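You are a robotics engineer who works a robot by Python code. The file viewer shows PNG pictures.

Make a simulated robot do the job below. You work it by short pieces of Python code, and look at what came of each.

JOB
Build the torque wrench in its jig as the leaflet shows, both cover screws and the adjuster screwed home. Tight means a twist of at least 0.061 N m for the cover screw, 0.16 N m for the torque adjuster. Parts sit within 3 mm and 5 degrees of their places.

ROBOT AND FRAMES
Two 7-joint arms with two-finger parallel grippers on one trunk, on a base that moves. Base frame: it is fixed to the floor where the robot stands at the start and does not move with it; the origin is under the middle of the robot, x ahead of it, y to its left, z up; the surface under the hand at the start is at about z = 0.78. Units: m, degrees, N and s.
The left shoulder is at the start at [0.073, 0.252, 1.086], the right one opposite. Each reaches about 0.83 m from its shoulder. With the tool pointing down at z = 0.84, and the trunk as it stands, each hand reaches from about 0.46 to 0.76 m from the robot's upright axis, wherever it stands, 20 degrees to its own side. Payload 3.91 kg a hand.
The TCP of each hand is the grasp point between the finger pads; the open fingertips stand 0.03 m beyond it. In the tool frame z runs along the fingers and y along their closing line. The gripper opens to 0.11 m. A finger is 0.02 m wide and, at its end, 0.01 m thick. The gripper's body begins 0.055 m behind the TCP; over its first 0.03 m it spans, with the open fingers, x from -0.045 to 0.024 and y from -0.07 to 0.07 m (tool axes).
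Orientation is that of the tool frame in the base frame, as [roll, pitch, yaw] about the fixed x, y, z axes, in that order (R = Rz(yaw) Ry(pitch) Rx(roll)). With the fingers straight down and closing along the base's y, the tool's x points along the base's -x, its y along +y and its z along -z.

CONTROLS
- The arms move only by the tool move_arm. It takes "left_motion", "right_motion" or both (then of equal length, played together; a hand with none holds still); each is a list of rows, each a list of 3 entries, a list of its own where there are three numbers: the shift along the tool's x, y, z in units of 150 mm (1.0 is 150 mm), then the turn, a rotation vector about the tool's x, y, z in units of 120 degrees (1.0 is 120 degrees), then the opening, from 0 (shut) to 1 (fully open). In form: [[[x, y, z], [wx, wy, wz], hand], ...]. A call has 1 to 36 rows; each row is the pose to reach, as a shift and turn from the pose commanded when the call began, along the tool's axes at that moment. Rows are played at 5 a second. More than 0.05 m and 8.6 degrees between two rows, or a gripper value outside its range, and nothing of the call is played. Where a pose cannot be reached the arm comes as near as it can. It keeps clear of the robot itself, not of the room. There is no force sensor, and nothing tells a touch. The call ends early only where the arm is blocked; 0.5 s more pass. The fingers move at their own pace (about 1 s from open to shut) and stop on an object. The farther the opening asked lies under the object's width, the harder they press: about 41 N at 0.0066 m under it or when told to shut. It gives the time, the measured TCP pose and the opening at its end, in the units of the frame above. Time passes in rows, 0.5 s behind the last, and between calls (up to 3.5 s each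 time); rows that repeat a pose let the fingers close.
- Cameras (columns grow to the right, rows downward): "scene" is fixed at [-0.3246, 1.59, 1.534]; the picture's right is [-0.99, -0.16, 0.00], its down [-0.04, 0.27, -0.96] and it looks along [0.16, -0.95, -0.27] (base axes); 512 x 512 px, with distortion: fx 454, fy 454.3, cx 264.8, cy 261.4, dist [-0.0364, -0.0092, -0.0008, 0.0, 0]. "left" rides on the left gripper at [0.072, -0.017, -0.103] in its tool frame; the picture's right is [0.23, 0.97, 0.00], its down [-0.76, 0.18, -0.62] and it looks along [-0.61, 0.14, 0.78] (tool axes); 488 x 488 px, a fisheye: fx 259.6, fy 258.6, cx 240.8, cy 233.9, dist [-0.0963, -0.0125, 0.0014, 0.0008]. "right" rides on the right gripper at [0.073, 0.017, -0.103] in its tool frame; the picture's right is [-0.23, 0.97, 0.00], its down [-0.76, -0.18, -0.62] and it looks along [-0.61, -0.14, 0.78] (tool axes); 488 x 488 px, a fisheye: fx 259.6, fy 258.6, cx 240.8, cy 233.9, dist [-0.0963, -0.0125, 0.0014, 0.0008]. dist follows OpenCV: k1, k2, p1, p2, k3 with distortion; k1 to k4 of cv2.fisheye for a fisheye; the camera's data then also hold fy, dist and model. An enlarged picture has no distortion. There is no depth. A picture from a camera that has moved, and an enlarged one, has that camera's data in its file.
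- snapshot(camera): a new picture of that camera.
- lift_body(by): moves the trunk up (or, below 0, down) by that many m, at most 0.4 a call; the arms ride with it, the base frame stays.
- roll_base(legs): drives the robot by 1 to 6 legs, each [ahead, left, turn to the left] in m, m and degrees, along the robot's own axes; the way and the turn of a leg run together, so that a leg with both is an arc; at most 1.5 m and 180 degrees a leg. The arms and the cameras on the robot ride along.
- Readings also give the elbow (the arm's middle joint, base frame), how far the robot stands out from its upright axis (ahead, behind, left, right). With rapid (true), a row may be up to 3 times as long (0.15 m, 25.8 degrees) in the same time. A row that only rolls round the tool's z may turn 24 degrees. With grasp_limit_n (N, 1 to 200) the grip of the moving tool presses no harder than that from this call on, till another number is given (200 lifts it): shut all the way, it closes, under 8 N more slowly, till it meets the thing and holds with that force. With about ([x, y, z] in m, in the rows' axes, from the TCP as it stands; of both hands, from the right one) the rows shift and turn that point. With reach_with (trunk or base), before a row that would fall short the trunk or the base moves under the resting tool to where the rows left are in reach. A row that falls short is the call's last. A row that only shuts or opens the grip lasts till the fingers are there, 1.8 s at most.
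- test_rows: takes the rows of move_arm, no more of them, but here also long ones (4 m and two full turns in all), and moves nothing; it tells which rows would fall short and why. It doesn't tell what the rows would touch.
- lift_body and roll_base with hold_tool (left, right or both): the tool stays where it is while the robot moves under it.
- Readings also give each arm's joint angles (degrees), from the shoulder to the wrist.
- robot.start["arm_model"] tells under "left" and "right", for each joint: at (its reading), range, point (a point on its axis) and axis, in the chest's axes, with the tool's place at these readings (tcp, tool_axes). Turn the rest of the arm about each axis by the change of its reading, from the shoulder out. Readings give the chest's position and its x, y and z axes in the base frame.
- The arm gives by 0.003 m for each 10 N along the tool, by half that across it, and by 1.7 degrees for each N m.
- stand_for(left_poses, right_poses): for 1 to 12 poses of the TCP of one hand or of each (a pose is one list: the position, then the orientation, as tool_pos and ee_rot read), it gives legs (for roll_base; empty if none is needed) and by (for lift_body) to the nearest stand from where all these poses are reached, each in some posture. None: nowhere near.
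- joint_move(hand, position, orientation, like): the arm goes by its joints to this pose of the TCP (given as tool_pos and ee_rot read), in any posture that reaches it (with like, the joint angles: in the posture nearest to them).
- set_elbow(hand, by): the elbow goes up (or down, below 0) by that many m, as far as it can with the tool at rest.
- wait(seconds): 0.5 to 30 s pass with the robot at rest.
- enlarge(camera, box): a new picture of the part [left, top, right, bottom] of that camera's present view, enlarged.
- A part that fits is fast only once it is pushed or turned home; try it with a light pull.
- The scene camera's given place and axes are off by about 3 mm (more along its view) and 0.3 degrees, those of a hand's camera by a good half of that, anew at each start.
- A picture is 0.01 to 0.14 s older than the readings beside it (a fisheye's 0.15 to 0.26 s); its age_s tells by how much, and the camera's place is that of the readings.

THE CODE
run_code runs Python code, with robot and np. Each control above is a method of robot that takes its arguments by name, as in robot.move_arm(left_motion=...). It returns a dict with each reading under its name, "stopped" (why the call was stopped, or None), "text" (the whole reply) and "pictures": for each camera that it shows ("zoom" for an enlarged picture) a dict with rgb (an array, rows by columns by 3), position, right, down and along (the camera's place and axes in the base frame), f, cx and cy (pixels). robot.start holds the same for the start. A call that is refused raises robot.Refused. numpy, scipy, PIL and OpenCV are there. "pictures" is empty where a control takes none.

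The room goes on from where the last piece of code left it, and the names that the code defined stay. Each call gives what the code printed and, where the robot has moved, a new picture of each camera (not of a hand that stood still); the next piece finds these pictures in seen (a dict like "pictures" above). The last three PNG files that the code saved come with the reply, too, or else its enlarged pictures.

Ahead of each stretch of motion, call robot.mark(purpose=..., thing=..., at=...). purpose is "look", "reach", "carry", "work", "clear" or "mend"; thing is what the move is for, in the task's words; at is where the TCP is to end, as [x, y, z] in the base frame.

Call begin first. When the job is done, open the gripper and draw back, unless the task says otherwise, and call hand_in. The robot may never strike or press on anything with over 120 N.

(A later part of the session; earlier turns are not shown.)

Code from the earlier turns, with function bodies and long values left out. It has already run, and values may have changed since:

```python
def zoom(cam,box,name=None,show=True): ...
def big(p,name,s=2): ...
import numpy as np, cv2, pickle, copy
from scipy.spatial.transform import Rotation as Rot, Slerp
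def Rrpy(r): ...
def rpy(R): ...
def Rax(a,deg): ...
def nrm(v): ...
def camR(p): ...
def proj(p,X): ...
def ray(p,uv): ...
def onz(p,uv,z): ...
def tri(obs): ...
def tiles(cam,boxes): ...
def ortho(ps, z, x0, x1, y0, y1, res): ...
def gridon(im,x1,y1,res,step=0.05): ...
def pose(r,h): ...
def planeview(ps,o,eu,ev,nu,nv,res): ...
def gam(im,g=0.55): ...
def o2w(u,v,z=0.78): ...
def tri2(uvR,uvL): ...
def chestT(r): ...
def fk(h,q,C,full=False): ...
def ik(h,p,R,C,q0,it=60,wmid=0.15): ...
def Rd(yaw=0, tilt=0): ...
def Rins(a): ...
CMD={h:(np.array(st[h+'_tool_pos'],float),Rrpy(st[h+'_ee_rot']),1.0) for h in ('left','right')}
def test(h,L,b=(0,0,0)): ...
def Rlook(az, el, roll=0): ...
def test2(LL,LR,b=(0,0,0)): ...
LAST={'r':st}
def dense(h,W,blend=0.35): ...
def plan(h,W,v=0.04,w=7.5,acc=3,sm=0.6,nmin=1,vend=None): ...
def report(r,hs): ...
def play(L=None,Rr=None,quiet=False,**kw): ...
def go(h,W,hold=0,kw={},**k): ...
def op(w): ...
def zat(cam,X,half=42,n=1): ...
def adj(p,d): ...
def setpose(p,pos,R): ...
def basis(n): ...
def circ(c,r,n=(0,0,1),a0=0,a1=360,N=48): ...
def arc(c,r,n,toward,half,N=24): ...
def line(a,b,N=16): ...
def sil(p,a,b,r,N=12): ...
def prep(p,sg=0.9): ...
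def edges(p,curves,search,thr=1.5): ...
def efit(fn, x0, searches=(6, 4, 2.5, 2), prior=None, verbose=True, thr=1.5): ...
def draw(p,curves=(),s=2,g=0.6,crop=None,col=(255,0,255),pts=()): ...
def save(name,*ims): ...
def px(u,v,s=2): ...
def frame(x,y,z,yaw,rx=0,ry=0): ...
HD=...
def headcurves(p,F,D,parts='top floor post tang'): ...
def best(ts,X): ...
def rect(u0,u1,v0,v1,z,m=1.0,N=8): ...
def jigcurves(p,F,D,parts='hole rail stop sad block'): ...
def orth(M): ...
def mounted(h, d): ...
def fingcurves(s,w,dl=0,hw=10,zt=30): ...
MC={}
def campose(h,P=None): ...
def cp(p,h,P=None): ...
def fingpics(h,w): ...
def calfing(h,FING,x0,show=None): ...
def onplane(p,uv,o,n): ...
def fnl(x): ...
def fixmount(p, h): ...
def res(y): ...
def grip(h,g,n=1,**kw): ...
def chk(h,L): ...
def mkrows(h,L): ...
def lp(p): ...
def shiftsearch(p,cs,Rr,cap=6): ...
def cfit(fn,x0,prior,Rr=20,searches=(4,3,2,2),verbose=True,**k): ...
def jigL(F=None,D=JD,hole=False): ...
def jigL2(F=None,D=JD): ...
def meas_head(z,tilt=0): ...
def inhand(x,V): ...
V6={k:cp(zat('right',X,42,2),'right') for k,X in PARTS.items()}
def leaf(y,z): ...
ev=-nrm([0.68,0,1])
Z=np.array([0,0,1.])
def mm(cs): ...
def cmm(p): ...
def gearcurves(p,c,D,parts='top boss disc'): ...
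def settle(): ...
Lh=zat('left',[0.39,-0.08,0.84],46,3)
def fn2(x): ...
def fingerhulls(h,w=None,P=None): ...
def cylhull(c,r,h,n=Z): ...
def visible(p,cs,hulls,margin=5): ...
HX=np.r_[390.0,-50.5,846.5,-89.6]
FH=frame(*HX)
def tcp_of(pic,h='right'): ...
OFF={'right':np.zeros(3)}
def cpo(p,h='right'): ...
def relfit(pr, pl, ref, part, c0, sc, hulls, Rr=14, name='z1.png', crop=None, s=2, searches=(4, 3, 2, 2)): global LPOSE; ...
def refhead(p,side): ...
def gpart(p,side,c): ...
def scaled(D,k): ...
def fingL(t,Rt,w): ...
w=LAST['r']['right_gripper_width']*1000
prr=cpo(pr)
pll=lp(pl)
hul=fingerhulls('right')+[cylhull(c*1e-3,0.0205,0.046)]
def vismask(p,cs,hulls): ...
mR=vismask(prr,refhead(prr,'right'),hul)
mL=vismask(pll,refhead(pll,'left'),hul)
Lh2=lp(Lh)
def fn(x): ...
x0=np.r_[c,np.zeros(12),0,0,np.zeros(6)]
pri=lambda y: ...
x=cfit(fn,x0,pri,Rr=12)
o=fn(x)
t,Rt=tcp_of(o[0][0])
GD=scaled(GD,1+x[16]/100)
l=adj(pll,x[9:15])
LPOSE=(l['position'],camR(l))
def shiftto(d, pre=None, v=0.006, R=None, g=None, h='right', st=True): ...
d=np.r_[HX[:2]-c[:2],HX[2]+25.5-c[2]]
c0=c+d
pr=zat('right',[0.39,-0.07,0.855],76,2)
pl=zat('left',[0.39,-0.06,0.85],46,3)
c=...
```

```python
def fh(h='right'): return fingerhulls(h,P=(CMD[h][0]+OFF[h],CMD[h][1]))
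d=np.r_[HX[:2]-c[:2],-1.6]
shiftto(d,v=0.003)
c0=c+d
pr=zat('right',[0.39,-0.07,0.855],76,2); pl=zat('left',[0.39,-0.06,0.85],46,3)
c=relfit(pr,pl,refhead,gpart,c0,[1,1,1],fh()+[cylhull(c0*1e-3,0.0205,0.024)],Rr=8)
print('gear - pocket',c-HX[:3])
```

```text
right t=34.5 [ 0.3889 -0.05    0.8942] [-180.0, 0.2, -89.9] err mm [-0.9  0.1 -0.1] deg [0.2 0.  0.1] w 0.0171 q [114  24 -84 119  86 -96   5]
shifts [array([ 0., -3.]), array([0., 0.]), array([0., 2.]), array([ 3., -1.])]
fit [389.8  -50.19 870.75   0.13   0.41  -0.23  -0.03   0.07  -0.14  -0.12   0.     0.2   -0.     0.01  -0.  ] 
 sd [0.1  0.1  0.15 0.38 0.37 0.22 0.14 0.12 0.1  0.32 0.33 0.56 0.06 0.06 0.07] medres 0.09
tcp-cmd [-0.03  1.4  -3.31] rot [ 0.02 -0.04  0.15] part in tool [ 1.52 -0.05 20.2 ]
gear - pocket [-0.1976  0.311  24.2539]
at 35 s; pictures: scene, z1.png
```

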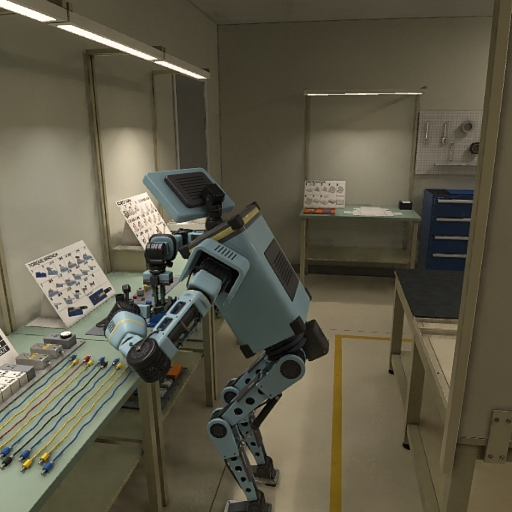

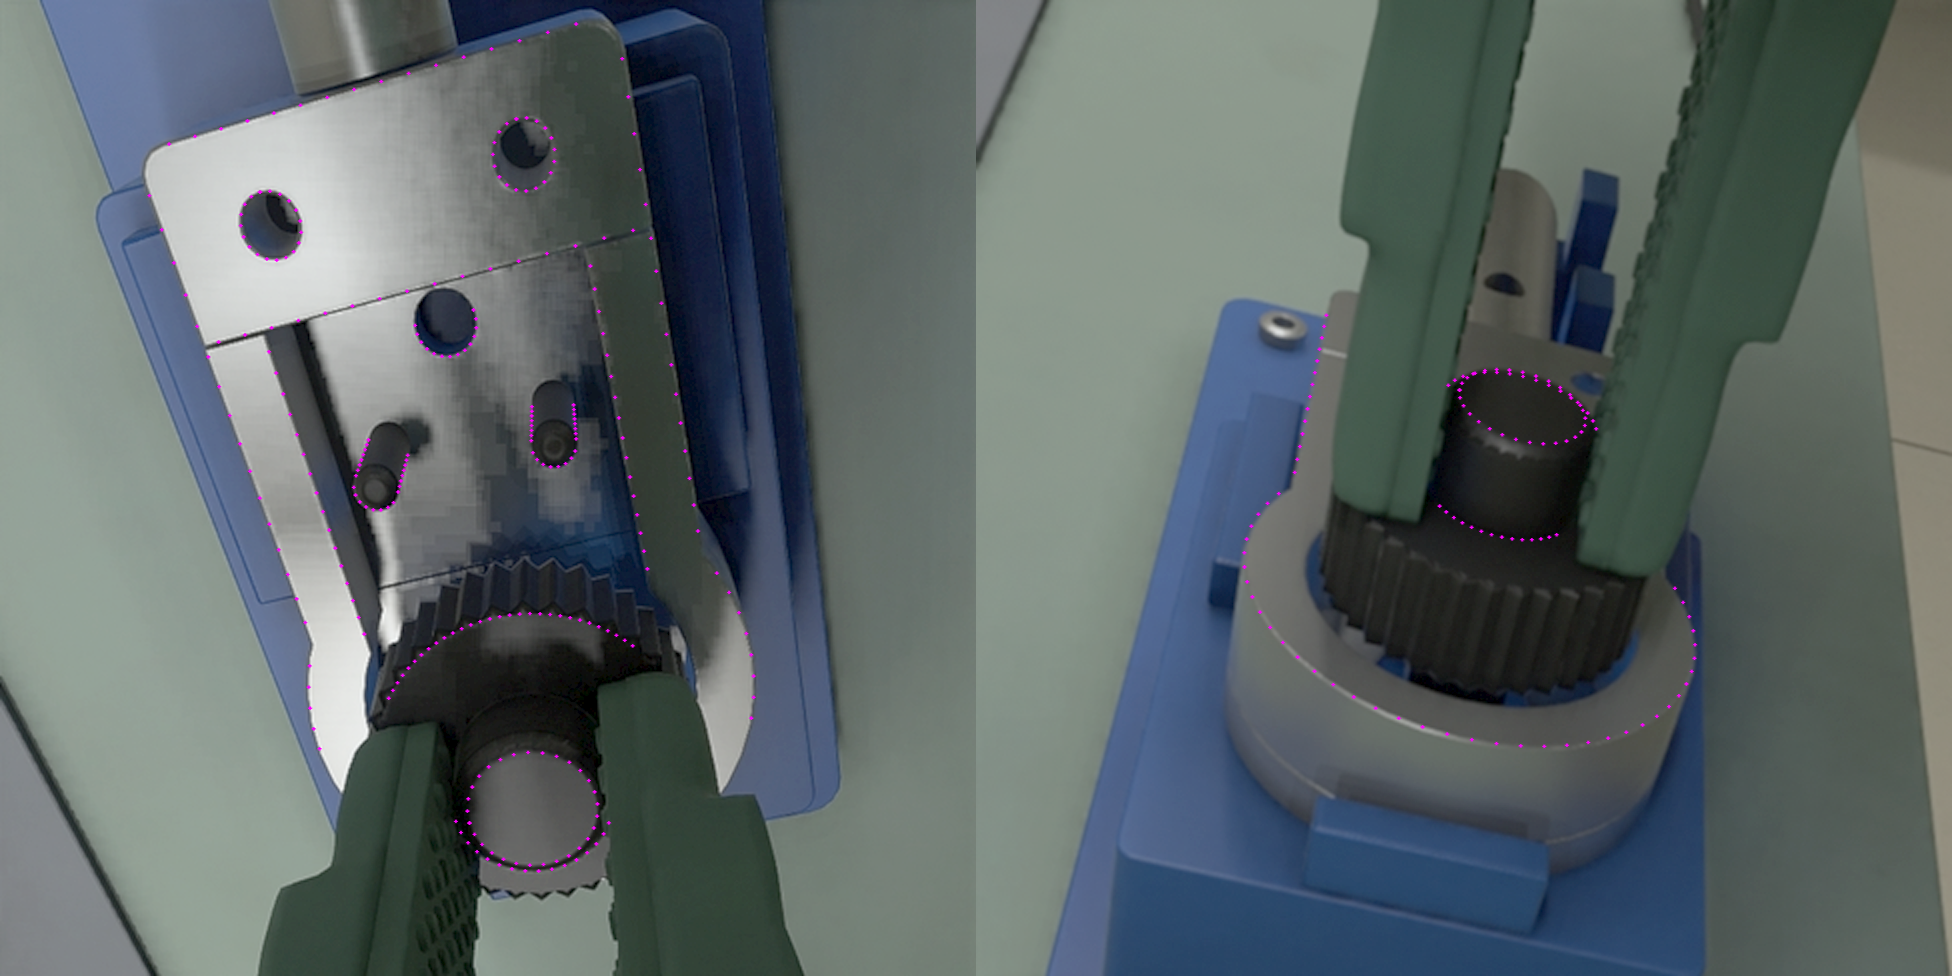

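```python
def gcheck(c0):
    pr=zat('right',[0.39,-0.07,0.85],76,2); pl=zat('left',[0.39,-0.06,0.85],46,3)
    c=relfit(pr,pl,refhead,gpart,c0,[1,1,2],fh()+[cylhull(c0*1e-3,0.0205,min(0.024,c0[2]*1e-3-HX[2]*1e-3))],Rr=12)
    print('gear - pocket',c-HX[:3]); return c
d=np.array([0.15,-0.25,-6.0]); shiftto(d,v=0.004); c1=gcheck(c+d)
if c1[2]-HX[2]<19.5:
    d=np.r_[(HX[:2]-c1[:2]),HX[2]+9.0-c1[2]]; shiftto(d,pre=2,v=0.004); c=gcheck(c1+d)
```

```text
right t=36.0 [ 0.389  -0.0515  0.8871] [-180.0, 0.2, -89.9] err mm [-0.9 -1.2 -1.2] deg [0.2 0.  0.1] w 0.0171 q [114  24 -85 119  86 -95   5]
shifts [array([1., 3.]), array([0., 0.]), array([0., 2.]), array([0., 0.])]
fit [390.03 -51.15 864.78  -0.39  -0.62  -0.14  -0.02   0.08  -0.15  -0.09  -0.39   0.3    0.02   0.     0.01] 
 sd [0.09 0.09 0.11 0.37 0.36 0.21 0.14 0.13 0.1  0.31 0.32 0.5  0.06 0.06 0.07] medres 0.11
tcp-cmd [ 0.06  0.83 -3.55] rot [ 0.01 -0.03  0.17] part in tool [ 1.66 -0.03 19.93]
gear - pocket [ 0.0274 -0.6509 18.2808]
right t=37.6 [ 0.39   -0.0489  0.8804] [-180.0, 0.2, -89.9] err mm [0.1 0.8 1.4] deg [0.2 0.  0.1] w 0.0171 q [113  24 -85 119  84 -95   5]
shifts [array([ 1., -2.]), array([0., 0.]), array([0., 3.]), array([ 1., -4.])]
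fit [389.82 -50.39 857.14  -0.03   0.89  -1.05  -0.06   0.11  -0.15   0.06  -0.38   0.2    0.03  -0.    -0.01] 
 sd [0.1  0.1  0.12 0.37 0.35 0.21 0.14 0.13 0.11 0.31 0.32 0.51 0.06 0.06 0.07] medres 0.14
tcp-cmd [-0.09  1.03 -2.1 ] rot [ 0.06 -0.03  0.19] part in tool [ 1.76 -0.01 19.74]
gear - pocket [-0.1835  0.112  10.6382]
at 38 s; pictures: scene, right, z1.png
```

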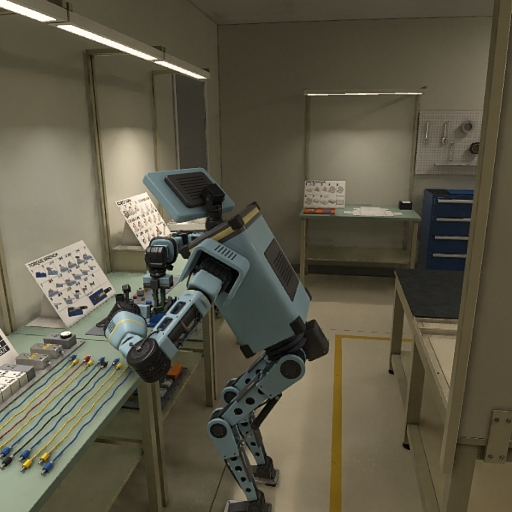

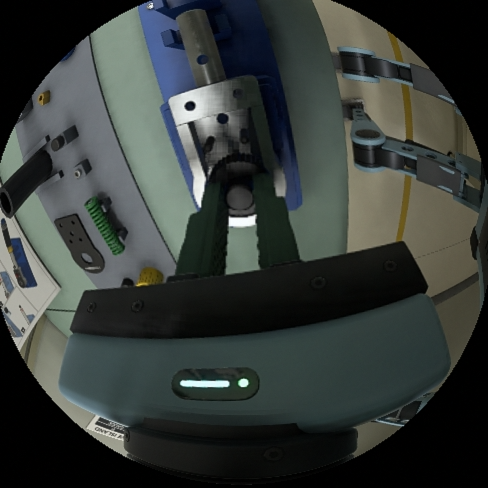

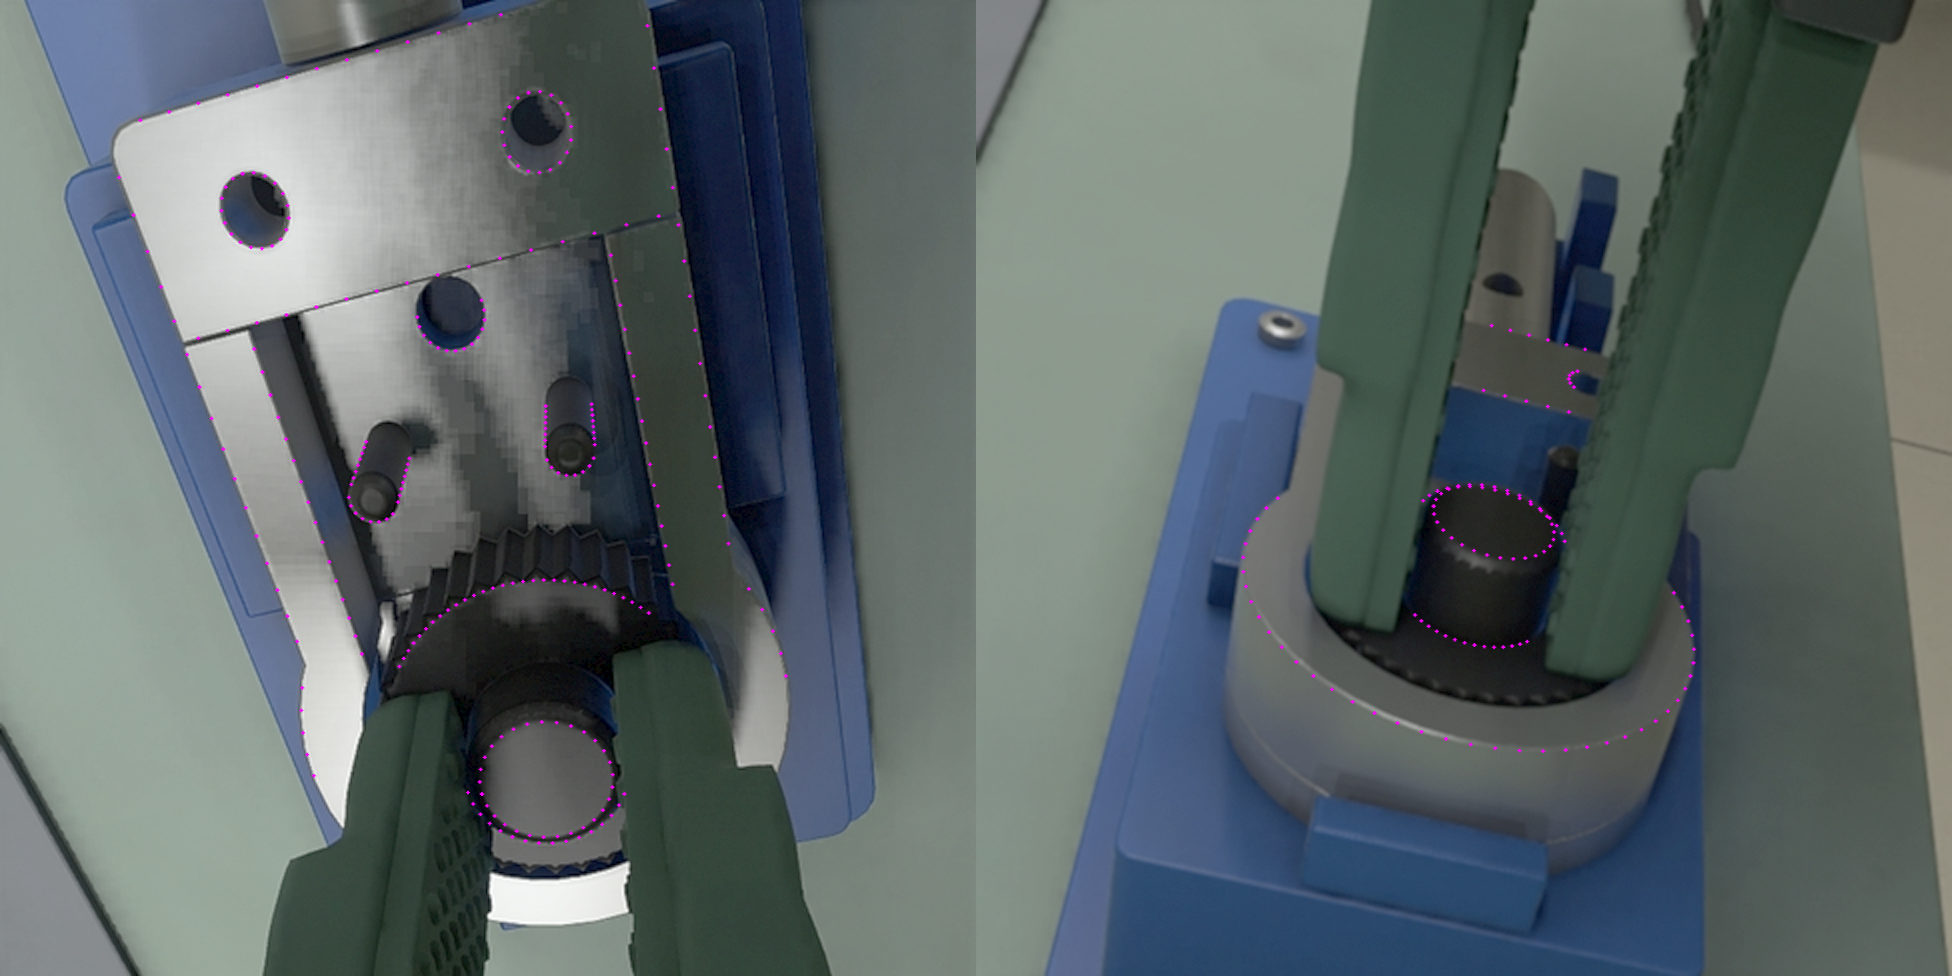

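```python
l=o[2][0]; cc=x[:3]*1e-3
n=nrm(np.r_[(l['position']-cc)[:2],0])
for uv in [(835,673),(812,838),(880,682),(853,841),(727,982)]:
    print((onplane(l,px(*uv,3),cc+n*(0.0193 if uv[1]<900 else 0.0063),n)-cc)*1000)
print(GD)
```

```text
[-2.0013 19.4873 -9.9044]
[ -3.4993  19.5922 -22.9177]
[-5.4817 19.731  -9.589 ]
[ -6.7178  19.8175 -22.2086]
[ -0.6587   6.3615 -44.7994]
{'rt': np.float64(7.164136673773581), 'ch': np.float64(1.3333663247185659), 'rb': np.float64(8.85926549520997), 'hb': np.float64(10.535235128642318), 'rd': np.float64(18.164297997391376)}
at 38 s; pictures: none, as the robot has not moved
```

```python
PD=dict(R=5.7,rh=3.2,L=10.8,tw=0.8,bw=3.2,bu=4.8,H=12.3)
def pawlcurves(p,c,ang,D,parts='top hole tip side'):
    F=frame(*c,ang); cs=[]; v=Rax(Z,-ang)@(p['position']*1000-np.array(c))
    if 'top' in parts: cs.append(arc([0,0,0],D['R'],Z,[-1,0,0],135,36))
    if 'hole' in parts: cs.append(circ([0,0,0],D['rh'],N=24))
    if 'tip' in parts: cs+=[line([D['bu']+0.5,s*(D['bw']-0.2),0],[D['L']-0.5,s*(D['tw']+0.2),0],10) for s in (1,-1)]
    if 'side' in parts: cs.append(arc([0,0,-D['H']],D['R'],Z,v,55,14))
    return [F(c) for c in cs]
PW={}; ims=[]
for k,uvh,uvt in (('pawlB',(454,575),(473,690)),('pawlA',(1447-976,602),(1530-976,508))):
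    p=V6[k]; prep(p); h0=onz(p,px(*uvh),0.7962)*1000; t0_=onz(p,px(*uvt),0.7962)*1000; ang=np.degrees(np.arctan2(*(t0_-h0)[1::-1])); print(k,h0,ang,np.linalg.norm(t0_-h0))
    def fn(x): return [(p,pawlcurves(p,[x[0],x[1],796.2],x[2],dict(PD,R=x[3],rh=x[4],tw=x[5],bw=x[6],H=x[7]),'top hole tip'+(' side' if k=='pawlB' else '')))]
    x0=np.r_[h0[:2],ang,PD['R'],PD['rh'],PD['tw'],PD['bw'],PD['H']]
    xx=efit(fn,x0,prior=lambda y:(y-x0)/np.array([1,1,5,1,1,1,1,2])); PW[k]=xx; ims.append(draw(*fn(xx)[0],s=4,crop=(h0*1e-3,110)))
save('z1.png',*ims)
```

```text
pawlB [ 560.9486 -188.2577  796.2   ] 93.81109804704549 10.758122230224286
fit [ 560.98 -188.16   93.58    5.72    3.56    0.61    3.21   13.26] 
 sd [0.03 0.04 0.43 0.03 0.04 0.09 0.09 0.24] medres 0.04
pawlA [ 569.3301 -265.0715  796.2   ] -148.13165915961508 10.783743181975987
fit [ 569.38 -264.76 -148.01    5.93    2.83    1.      3.25   12.3 ] 
 sd [0.06 0.04 0.59 0.05 0.05 0.1  0.12 2.  ] medres 0.05
at 38 s; pictures: z1.png
```

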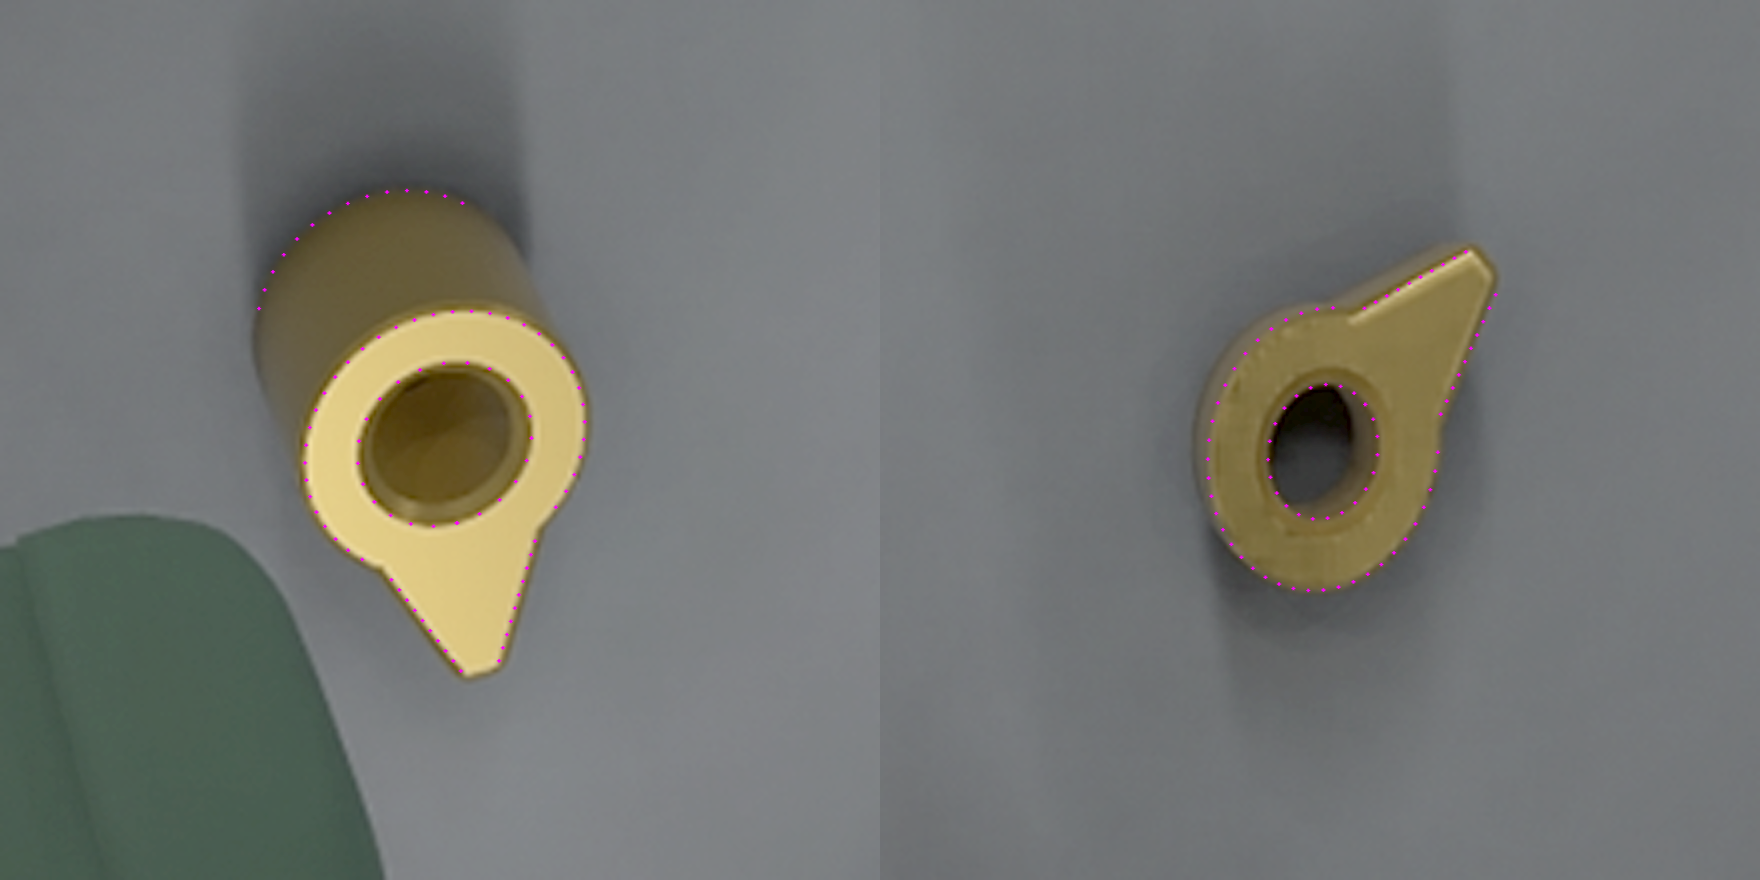

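```python
p,R,_=CMD['right']
robot.mark(purpose='clear',thing='ratchet gear',at=(p+[0,0,0.04]).tolist())
play(None,[(p+[0,0,0.0012],R,op(0.021)),(p+[0,0,0.002],R,op(0.024))],quiet=True)
Hp=np.array([0.561,-0.188,0.848])
robot.mark(purpose='reach',thing='pawl',at=Hp.tolist())
go('right',[(p+[0,0,0.04],Rd(90),op(0.024),0.025),(np.array([0.50,-0.17,0.905]),Rd(82),op(0.024)),(Hp+[0,0,0.025],Rd(76),op(0.024)),(Hp,Rd(76),op(0.024),0.015)]); settle()
c=cp(robot.snapshot(camera='right')['pictures']['right'],'right')
T_=[]
for y in (-0.145,-0.21):
    u,v=proj(c,leaf(y,0.985)); print(u,v); u=max(u,20)
    ps=[zoom('right',[u-20,v-20,u+20,v+20]) for _ in range(3)]; q=ps[0]; q['rgb']=np.mean([k['rgb'] for k in ps],0).astype(np.uint8); T_.append(cp(q,'right'))
save('z1.png',gam(planeview(T_,leaf(-0.10,1.03),np.array([0,-1,0]),ev,1900,1200,0.00008),0.7))
save('z2.png',*[draw(q) for q in T_])
save('z3.png',draw(zat('left',[0.39,-0.06,0.845],36,3)),draw(zat('right',[0.561,-0.188,0.796],42,2)))
```

```text
right t=41.9 [ 0.5612 -0.1872  0.8492] [179.9, 0.1, -104.1] err mm [0.2 0.8 1.2] deg [ 0.12  0.07 -0.1 ] w 0.0239 q [112  36 -85  90  83 -90 -21]
48.75969719539978 410.237912738713
9.727033654930068 380.508551384288
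at 42 s; pictures: scene, right, z1.png, z2.png, z3.png
```

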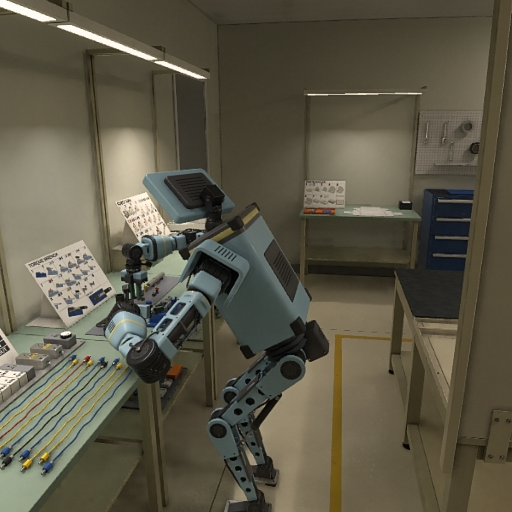

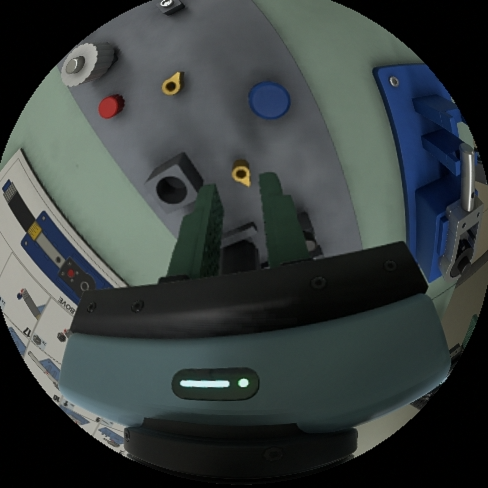

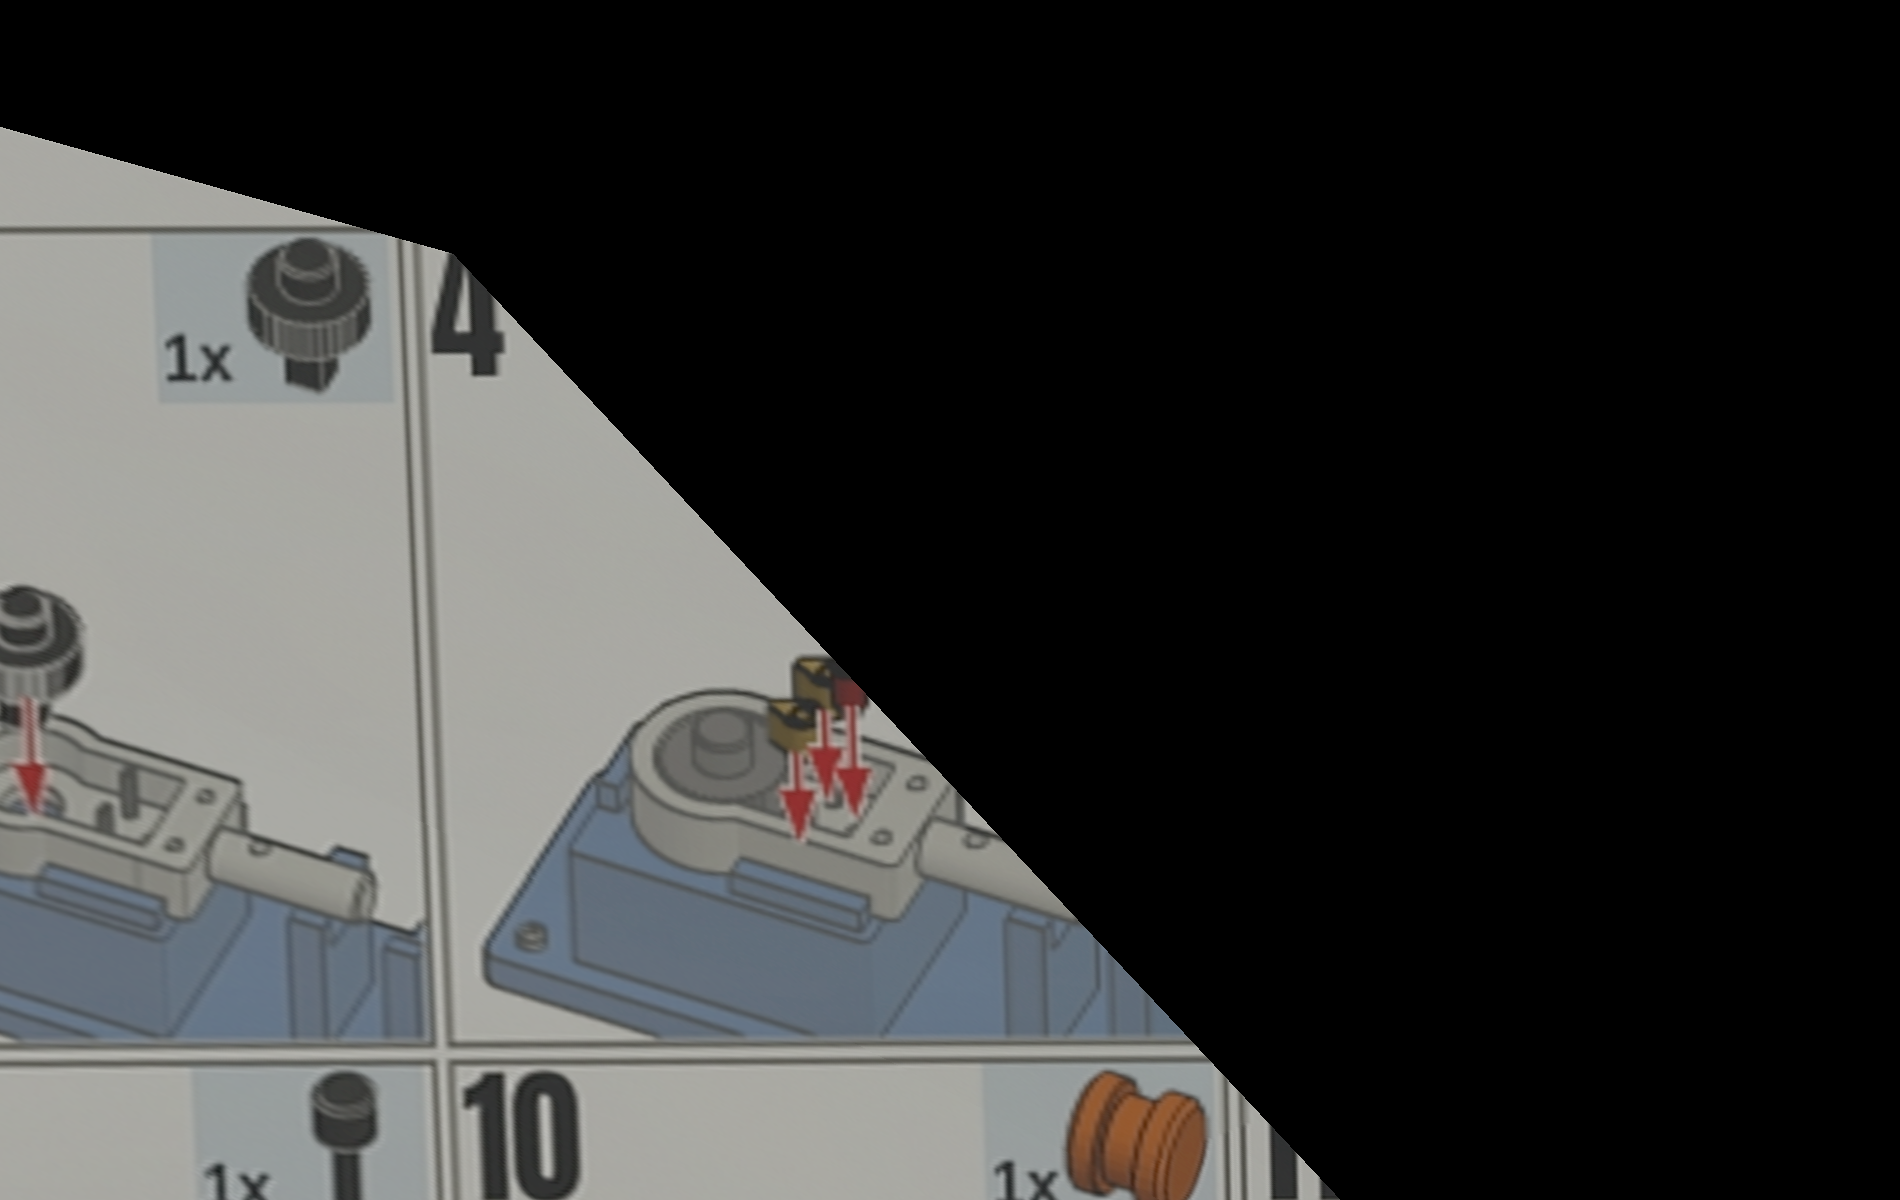

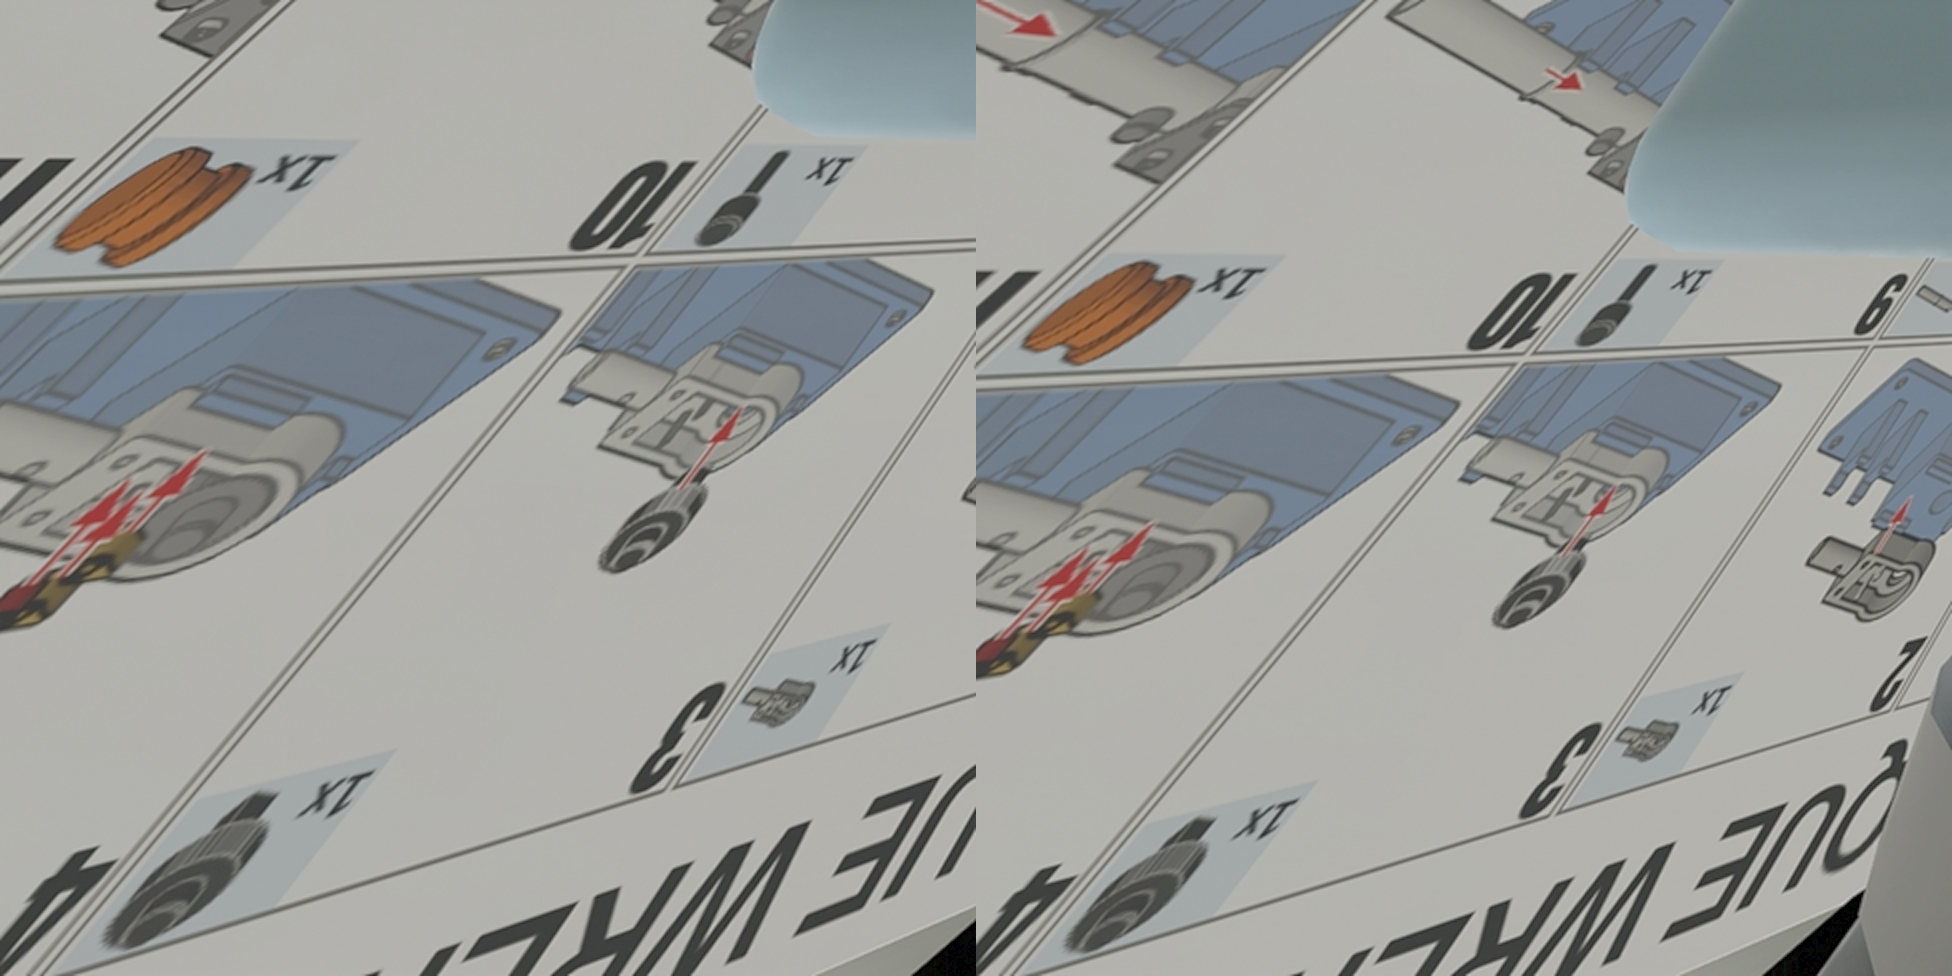

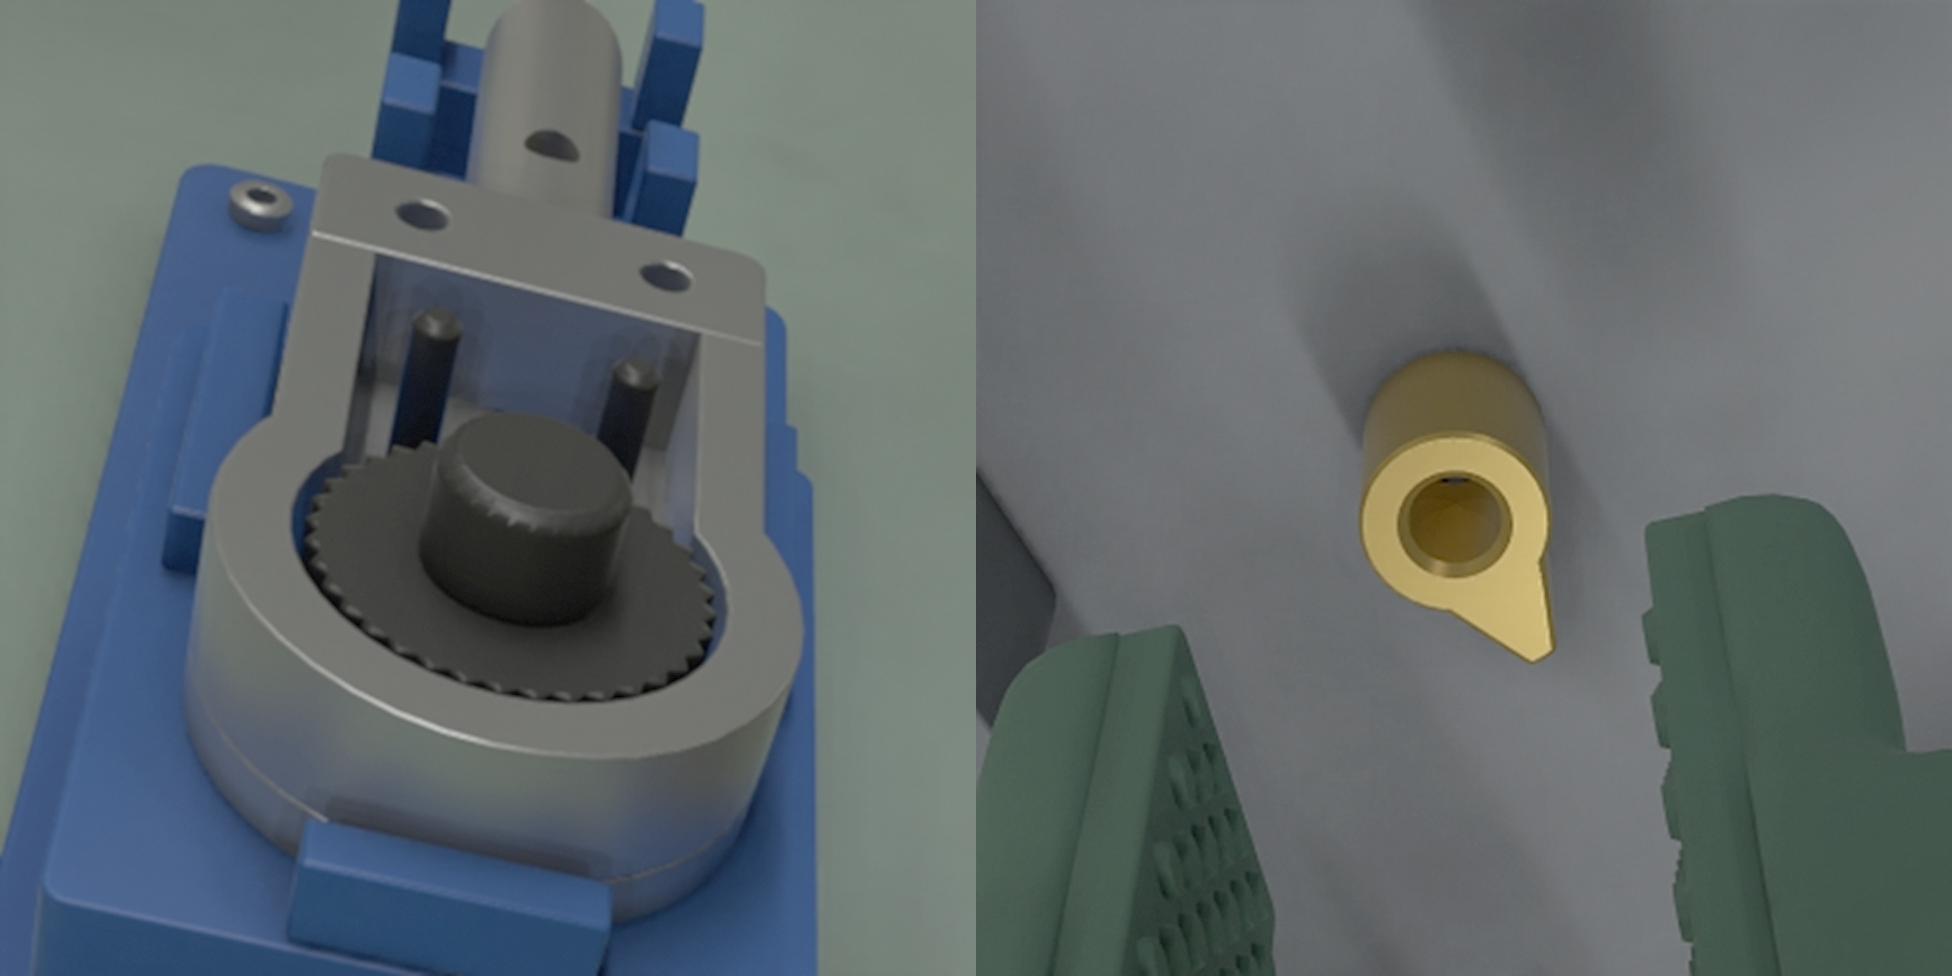

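```python
o0=leaf(-0.10,1.03)+np.array([0,-1,0])*740*0.00008+ev*630*0.00008
save('z1.png',gam(planeview(T_,o0,np.array([0,-1,0]),ev,1000,1000,0.000014),0.6))
pb2=cp(zat('right',[0.561,-0.188,0.796],42,2),'right'); prep(pb2); pb1=V6['pawlB']
def fn(x):
    D=dict(PD,R=x[4],rh=x[5],tw=x[6],bw=x[7],H=x[8])
    return [(p,pawlcurves(p,x[:3],x[3],D)) for p in (adj(pb1,x[9:15]),pb2)]
x0=np.r_[561,-188.2,796.5,93.6,5.72,3.56,0.61,3.2,13.2,np.zeros(6)]
xx=cfit(fn,x0,lambda y:(y-x0)/np.r_[2,2,3,5,1,1,1,1,2,.5,.5,.3,.05,.05,.05],Rr=15)
PD.update(R=xx[4],rh=xx[5],tw=xx[6],bw=xx[7],H=xx[8]); pB=xx[:4]
save('z2.png',*[draw(*q,s=4,crop=(xx[:3]*1e-3,110)) for q in fn(xx)])
```

```text
shifts [array([-1., -1.]), array([  3., -14.])]
fit [ 560.35 -188.66  794.1    94.27    5.75    3.59    0.69    3.23   13.76    0.15   -1.31   -0.12    0.03    0.01   -0.01] 
 sd [0.27 0.53 1.26 0.36 0.05 0.04 0.09 0.08 0.22 0.44 0.23 0.3  0.05 0.05 0.05] medres 0.06
at 42 s; pictures: z1.png, z2.png
```

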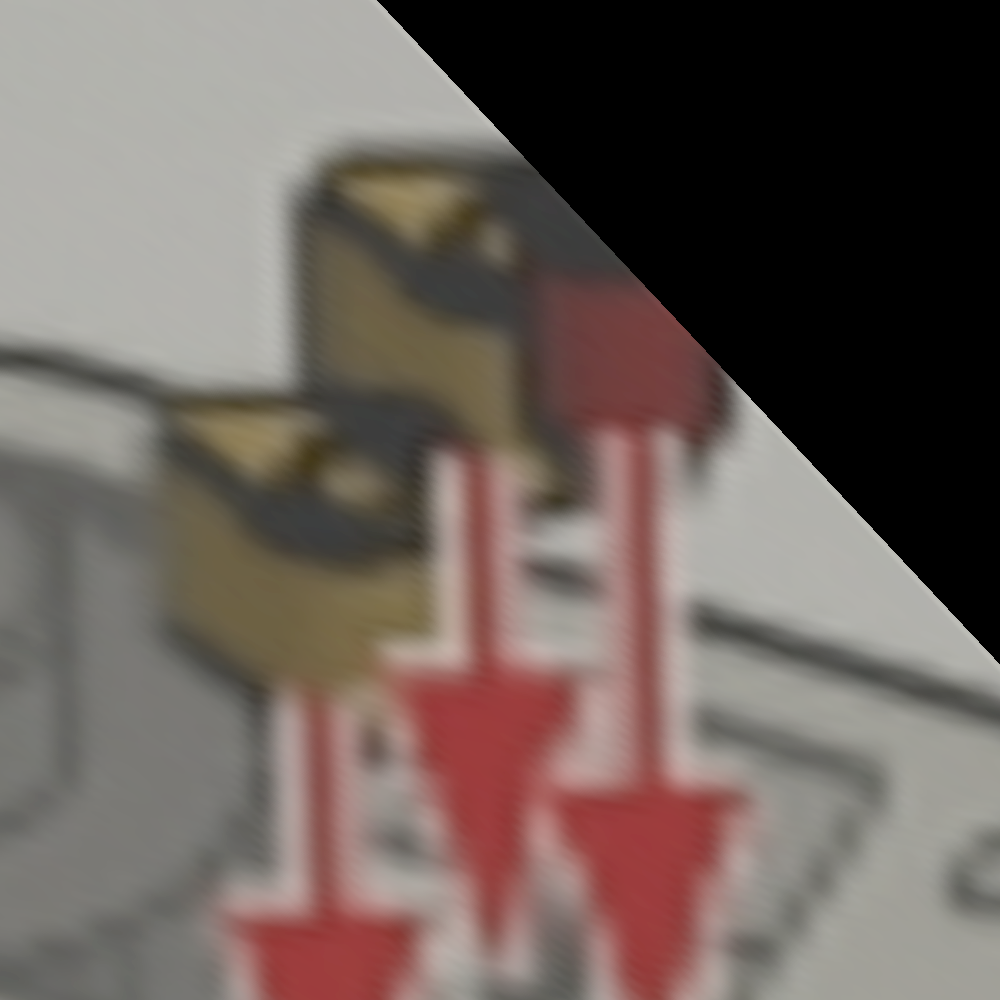

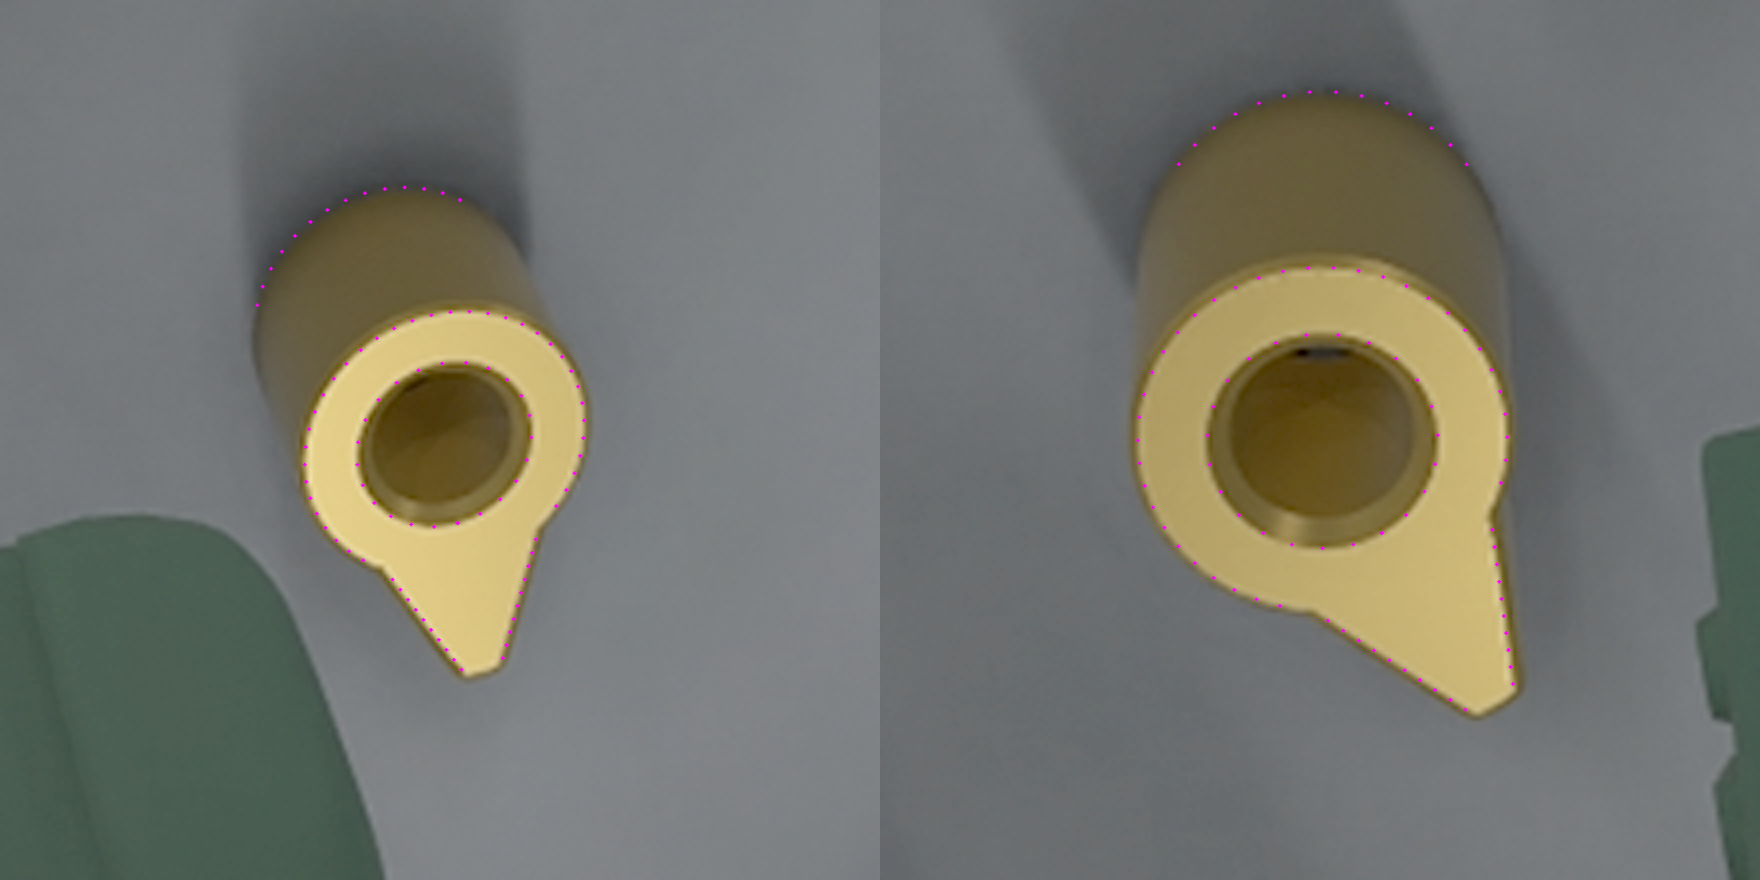

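```python
Gp=np.array([0.5604,-0.1888,0.7963-0.0055+0.03]); Rp=Rd(94.3)
robot.mark(purpose='reach',thing='pawl',at=Gp.tolist())
go('right',[(Gp+[0,0,0.012],Rp,op(0.022),0.012),(Gp,Rp,op(0.02),0.008)],w=6)
grip('right',0,grasp_limit_n=20)
w=LAST['r']['right_gripper_width']
pb3=cp(zat('right',[0.5604,-0.1888,0.796],36,2),'right')
save('z1.png',draw(pb3,pawlcurves(pb3,[560.4,-188.8,796.3],94.3,PD)))
post=[FH([HD['up'],s*HD['vp'],HD['hp']]) for s in (1,-1)]; print(post)
OFF['right']=np.array([0.1,1.0,-3.5])*1e-3
if 0.009<w<0.0135:
    Hh=post[0]+[0,0,0.03+0.0075+0.007]-OFF['right']
    robot.mark(purpose='carry',thing='pawl',at=Hh.tolist())
    go('right',[(Gp+[0,0,0.025],Rp,0,0.02),(Gp+[-0.05,0.02,0.08],Rd(92),0),(Hh+[0.004,-0.004,0.025],Rd(90.4),0),(Hh,Rd(90.4),0,0.012)]); settle()
    save('z2.png',draw(zat('right',[0.395,-0.08,0.855],64,2)),draw(zat('left',[0.395,-0.075,0.855],42,2)))
```

```text
right t=44.5 [ 0.5604 -0.1891  0.8206] [-179.9, 0.1, -85.6] err mm [ 0.  -0.3 -0.2] deg [ 0.11 -0.09  0.1 ] w 0.02 q [110  36 -86  90  81 -87 -40]
right t=45.6 [ 0.5617 -0.1877  0.8206] [-179.9, 0.1, -85.6] err mm [ 1.3  1.1 -0.2] deg [ 0.11 -0.09  0.1 ] w 0.0113 q [110  35 -86  90  81 -87 -40]
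[array([ 0.4002, -0.0814,  0.8508]), array([ 0.3803, -0.0816,  0.8508])]
right t=48.4 [ 0.4012 -0.0825  0.8982] [179.7, -0.2, -89.5] err mm [ 1.1 -0.1 -0.6] deg [-0.2  0.3  0.1] w 0.0113 q [115  29 -83 121  88 -96   1]
at 49 s; pictures: scene, right, z1.png, z2.png
```

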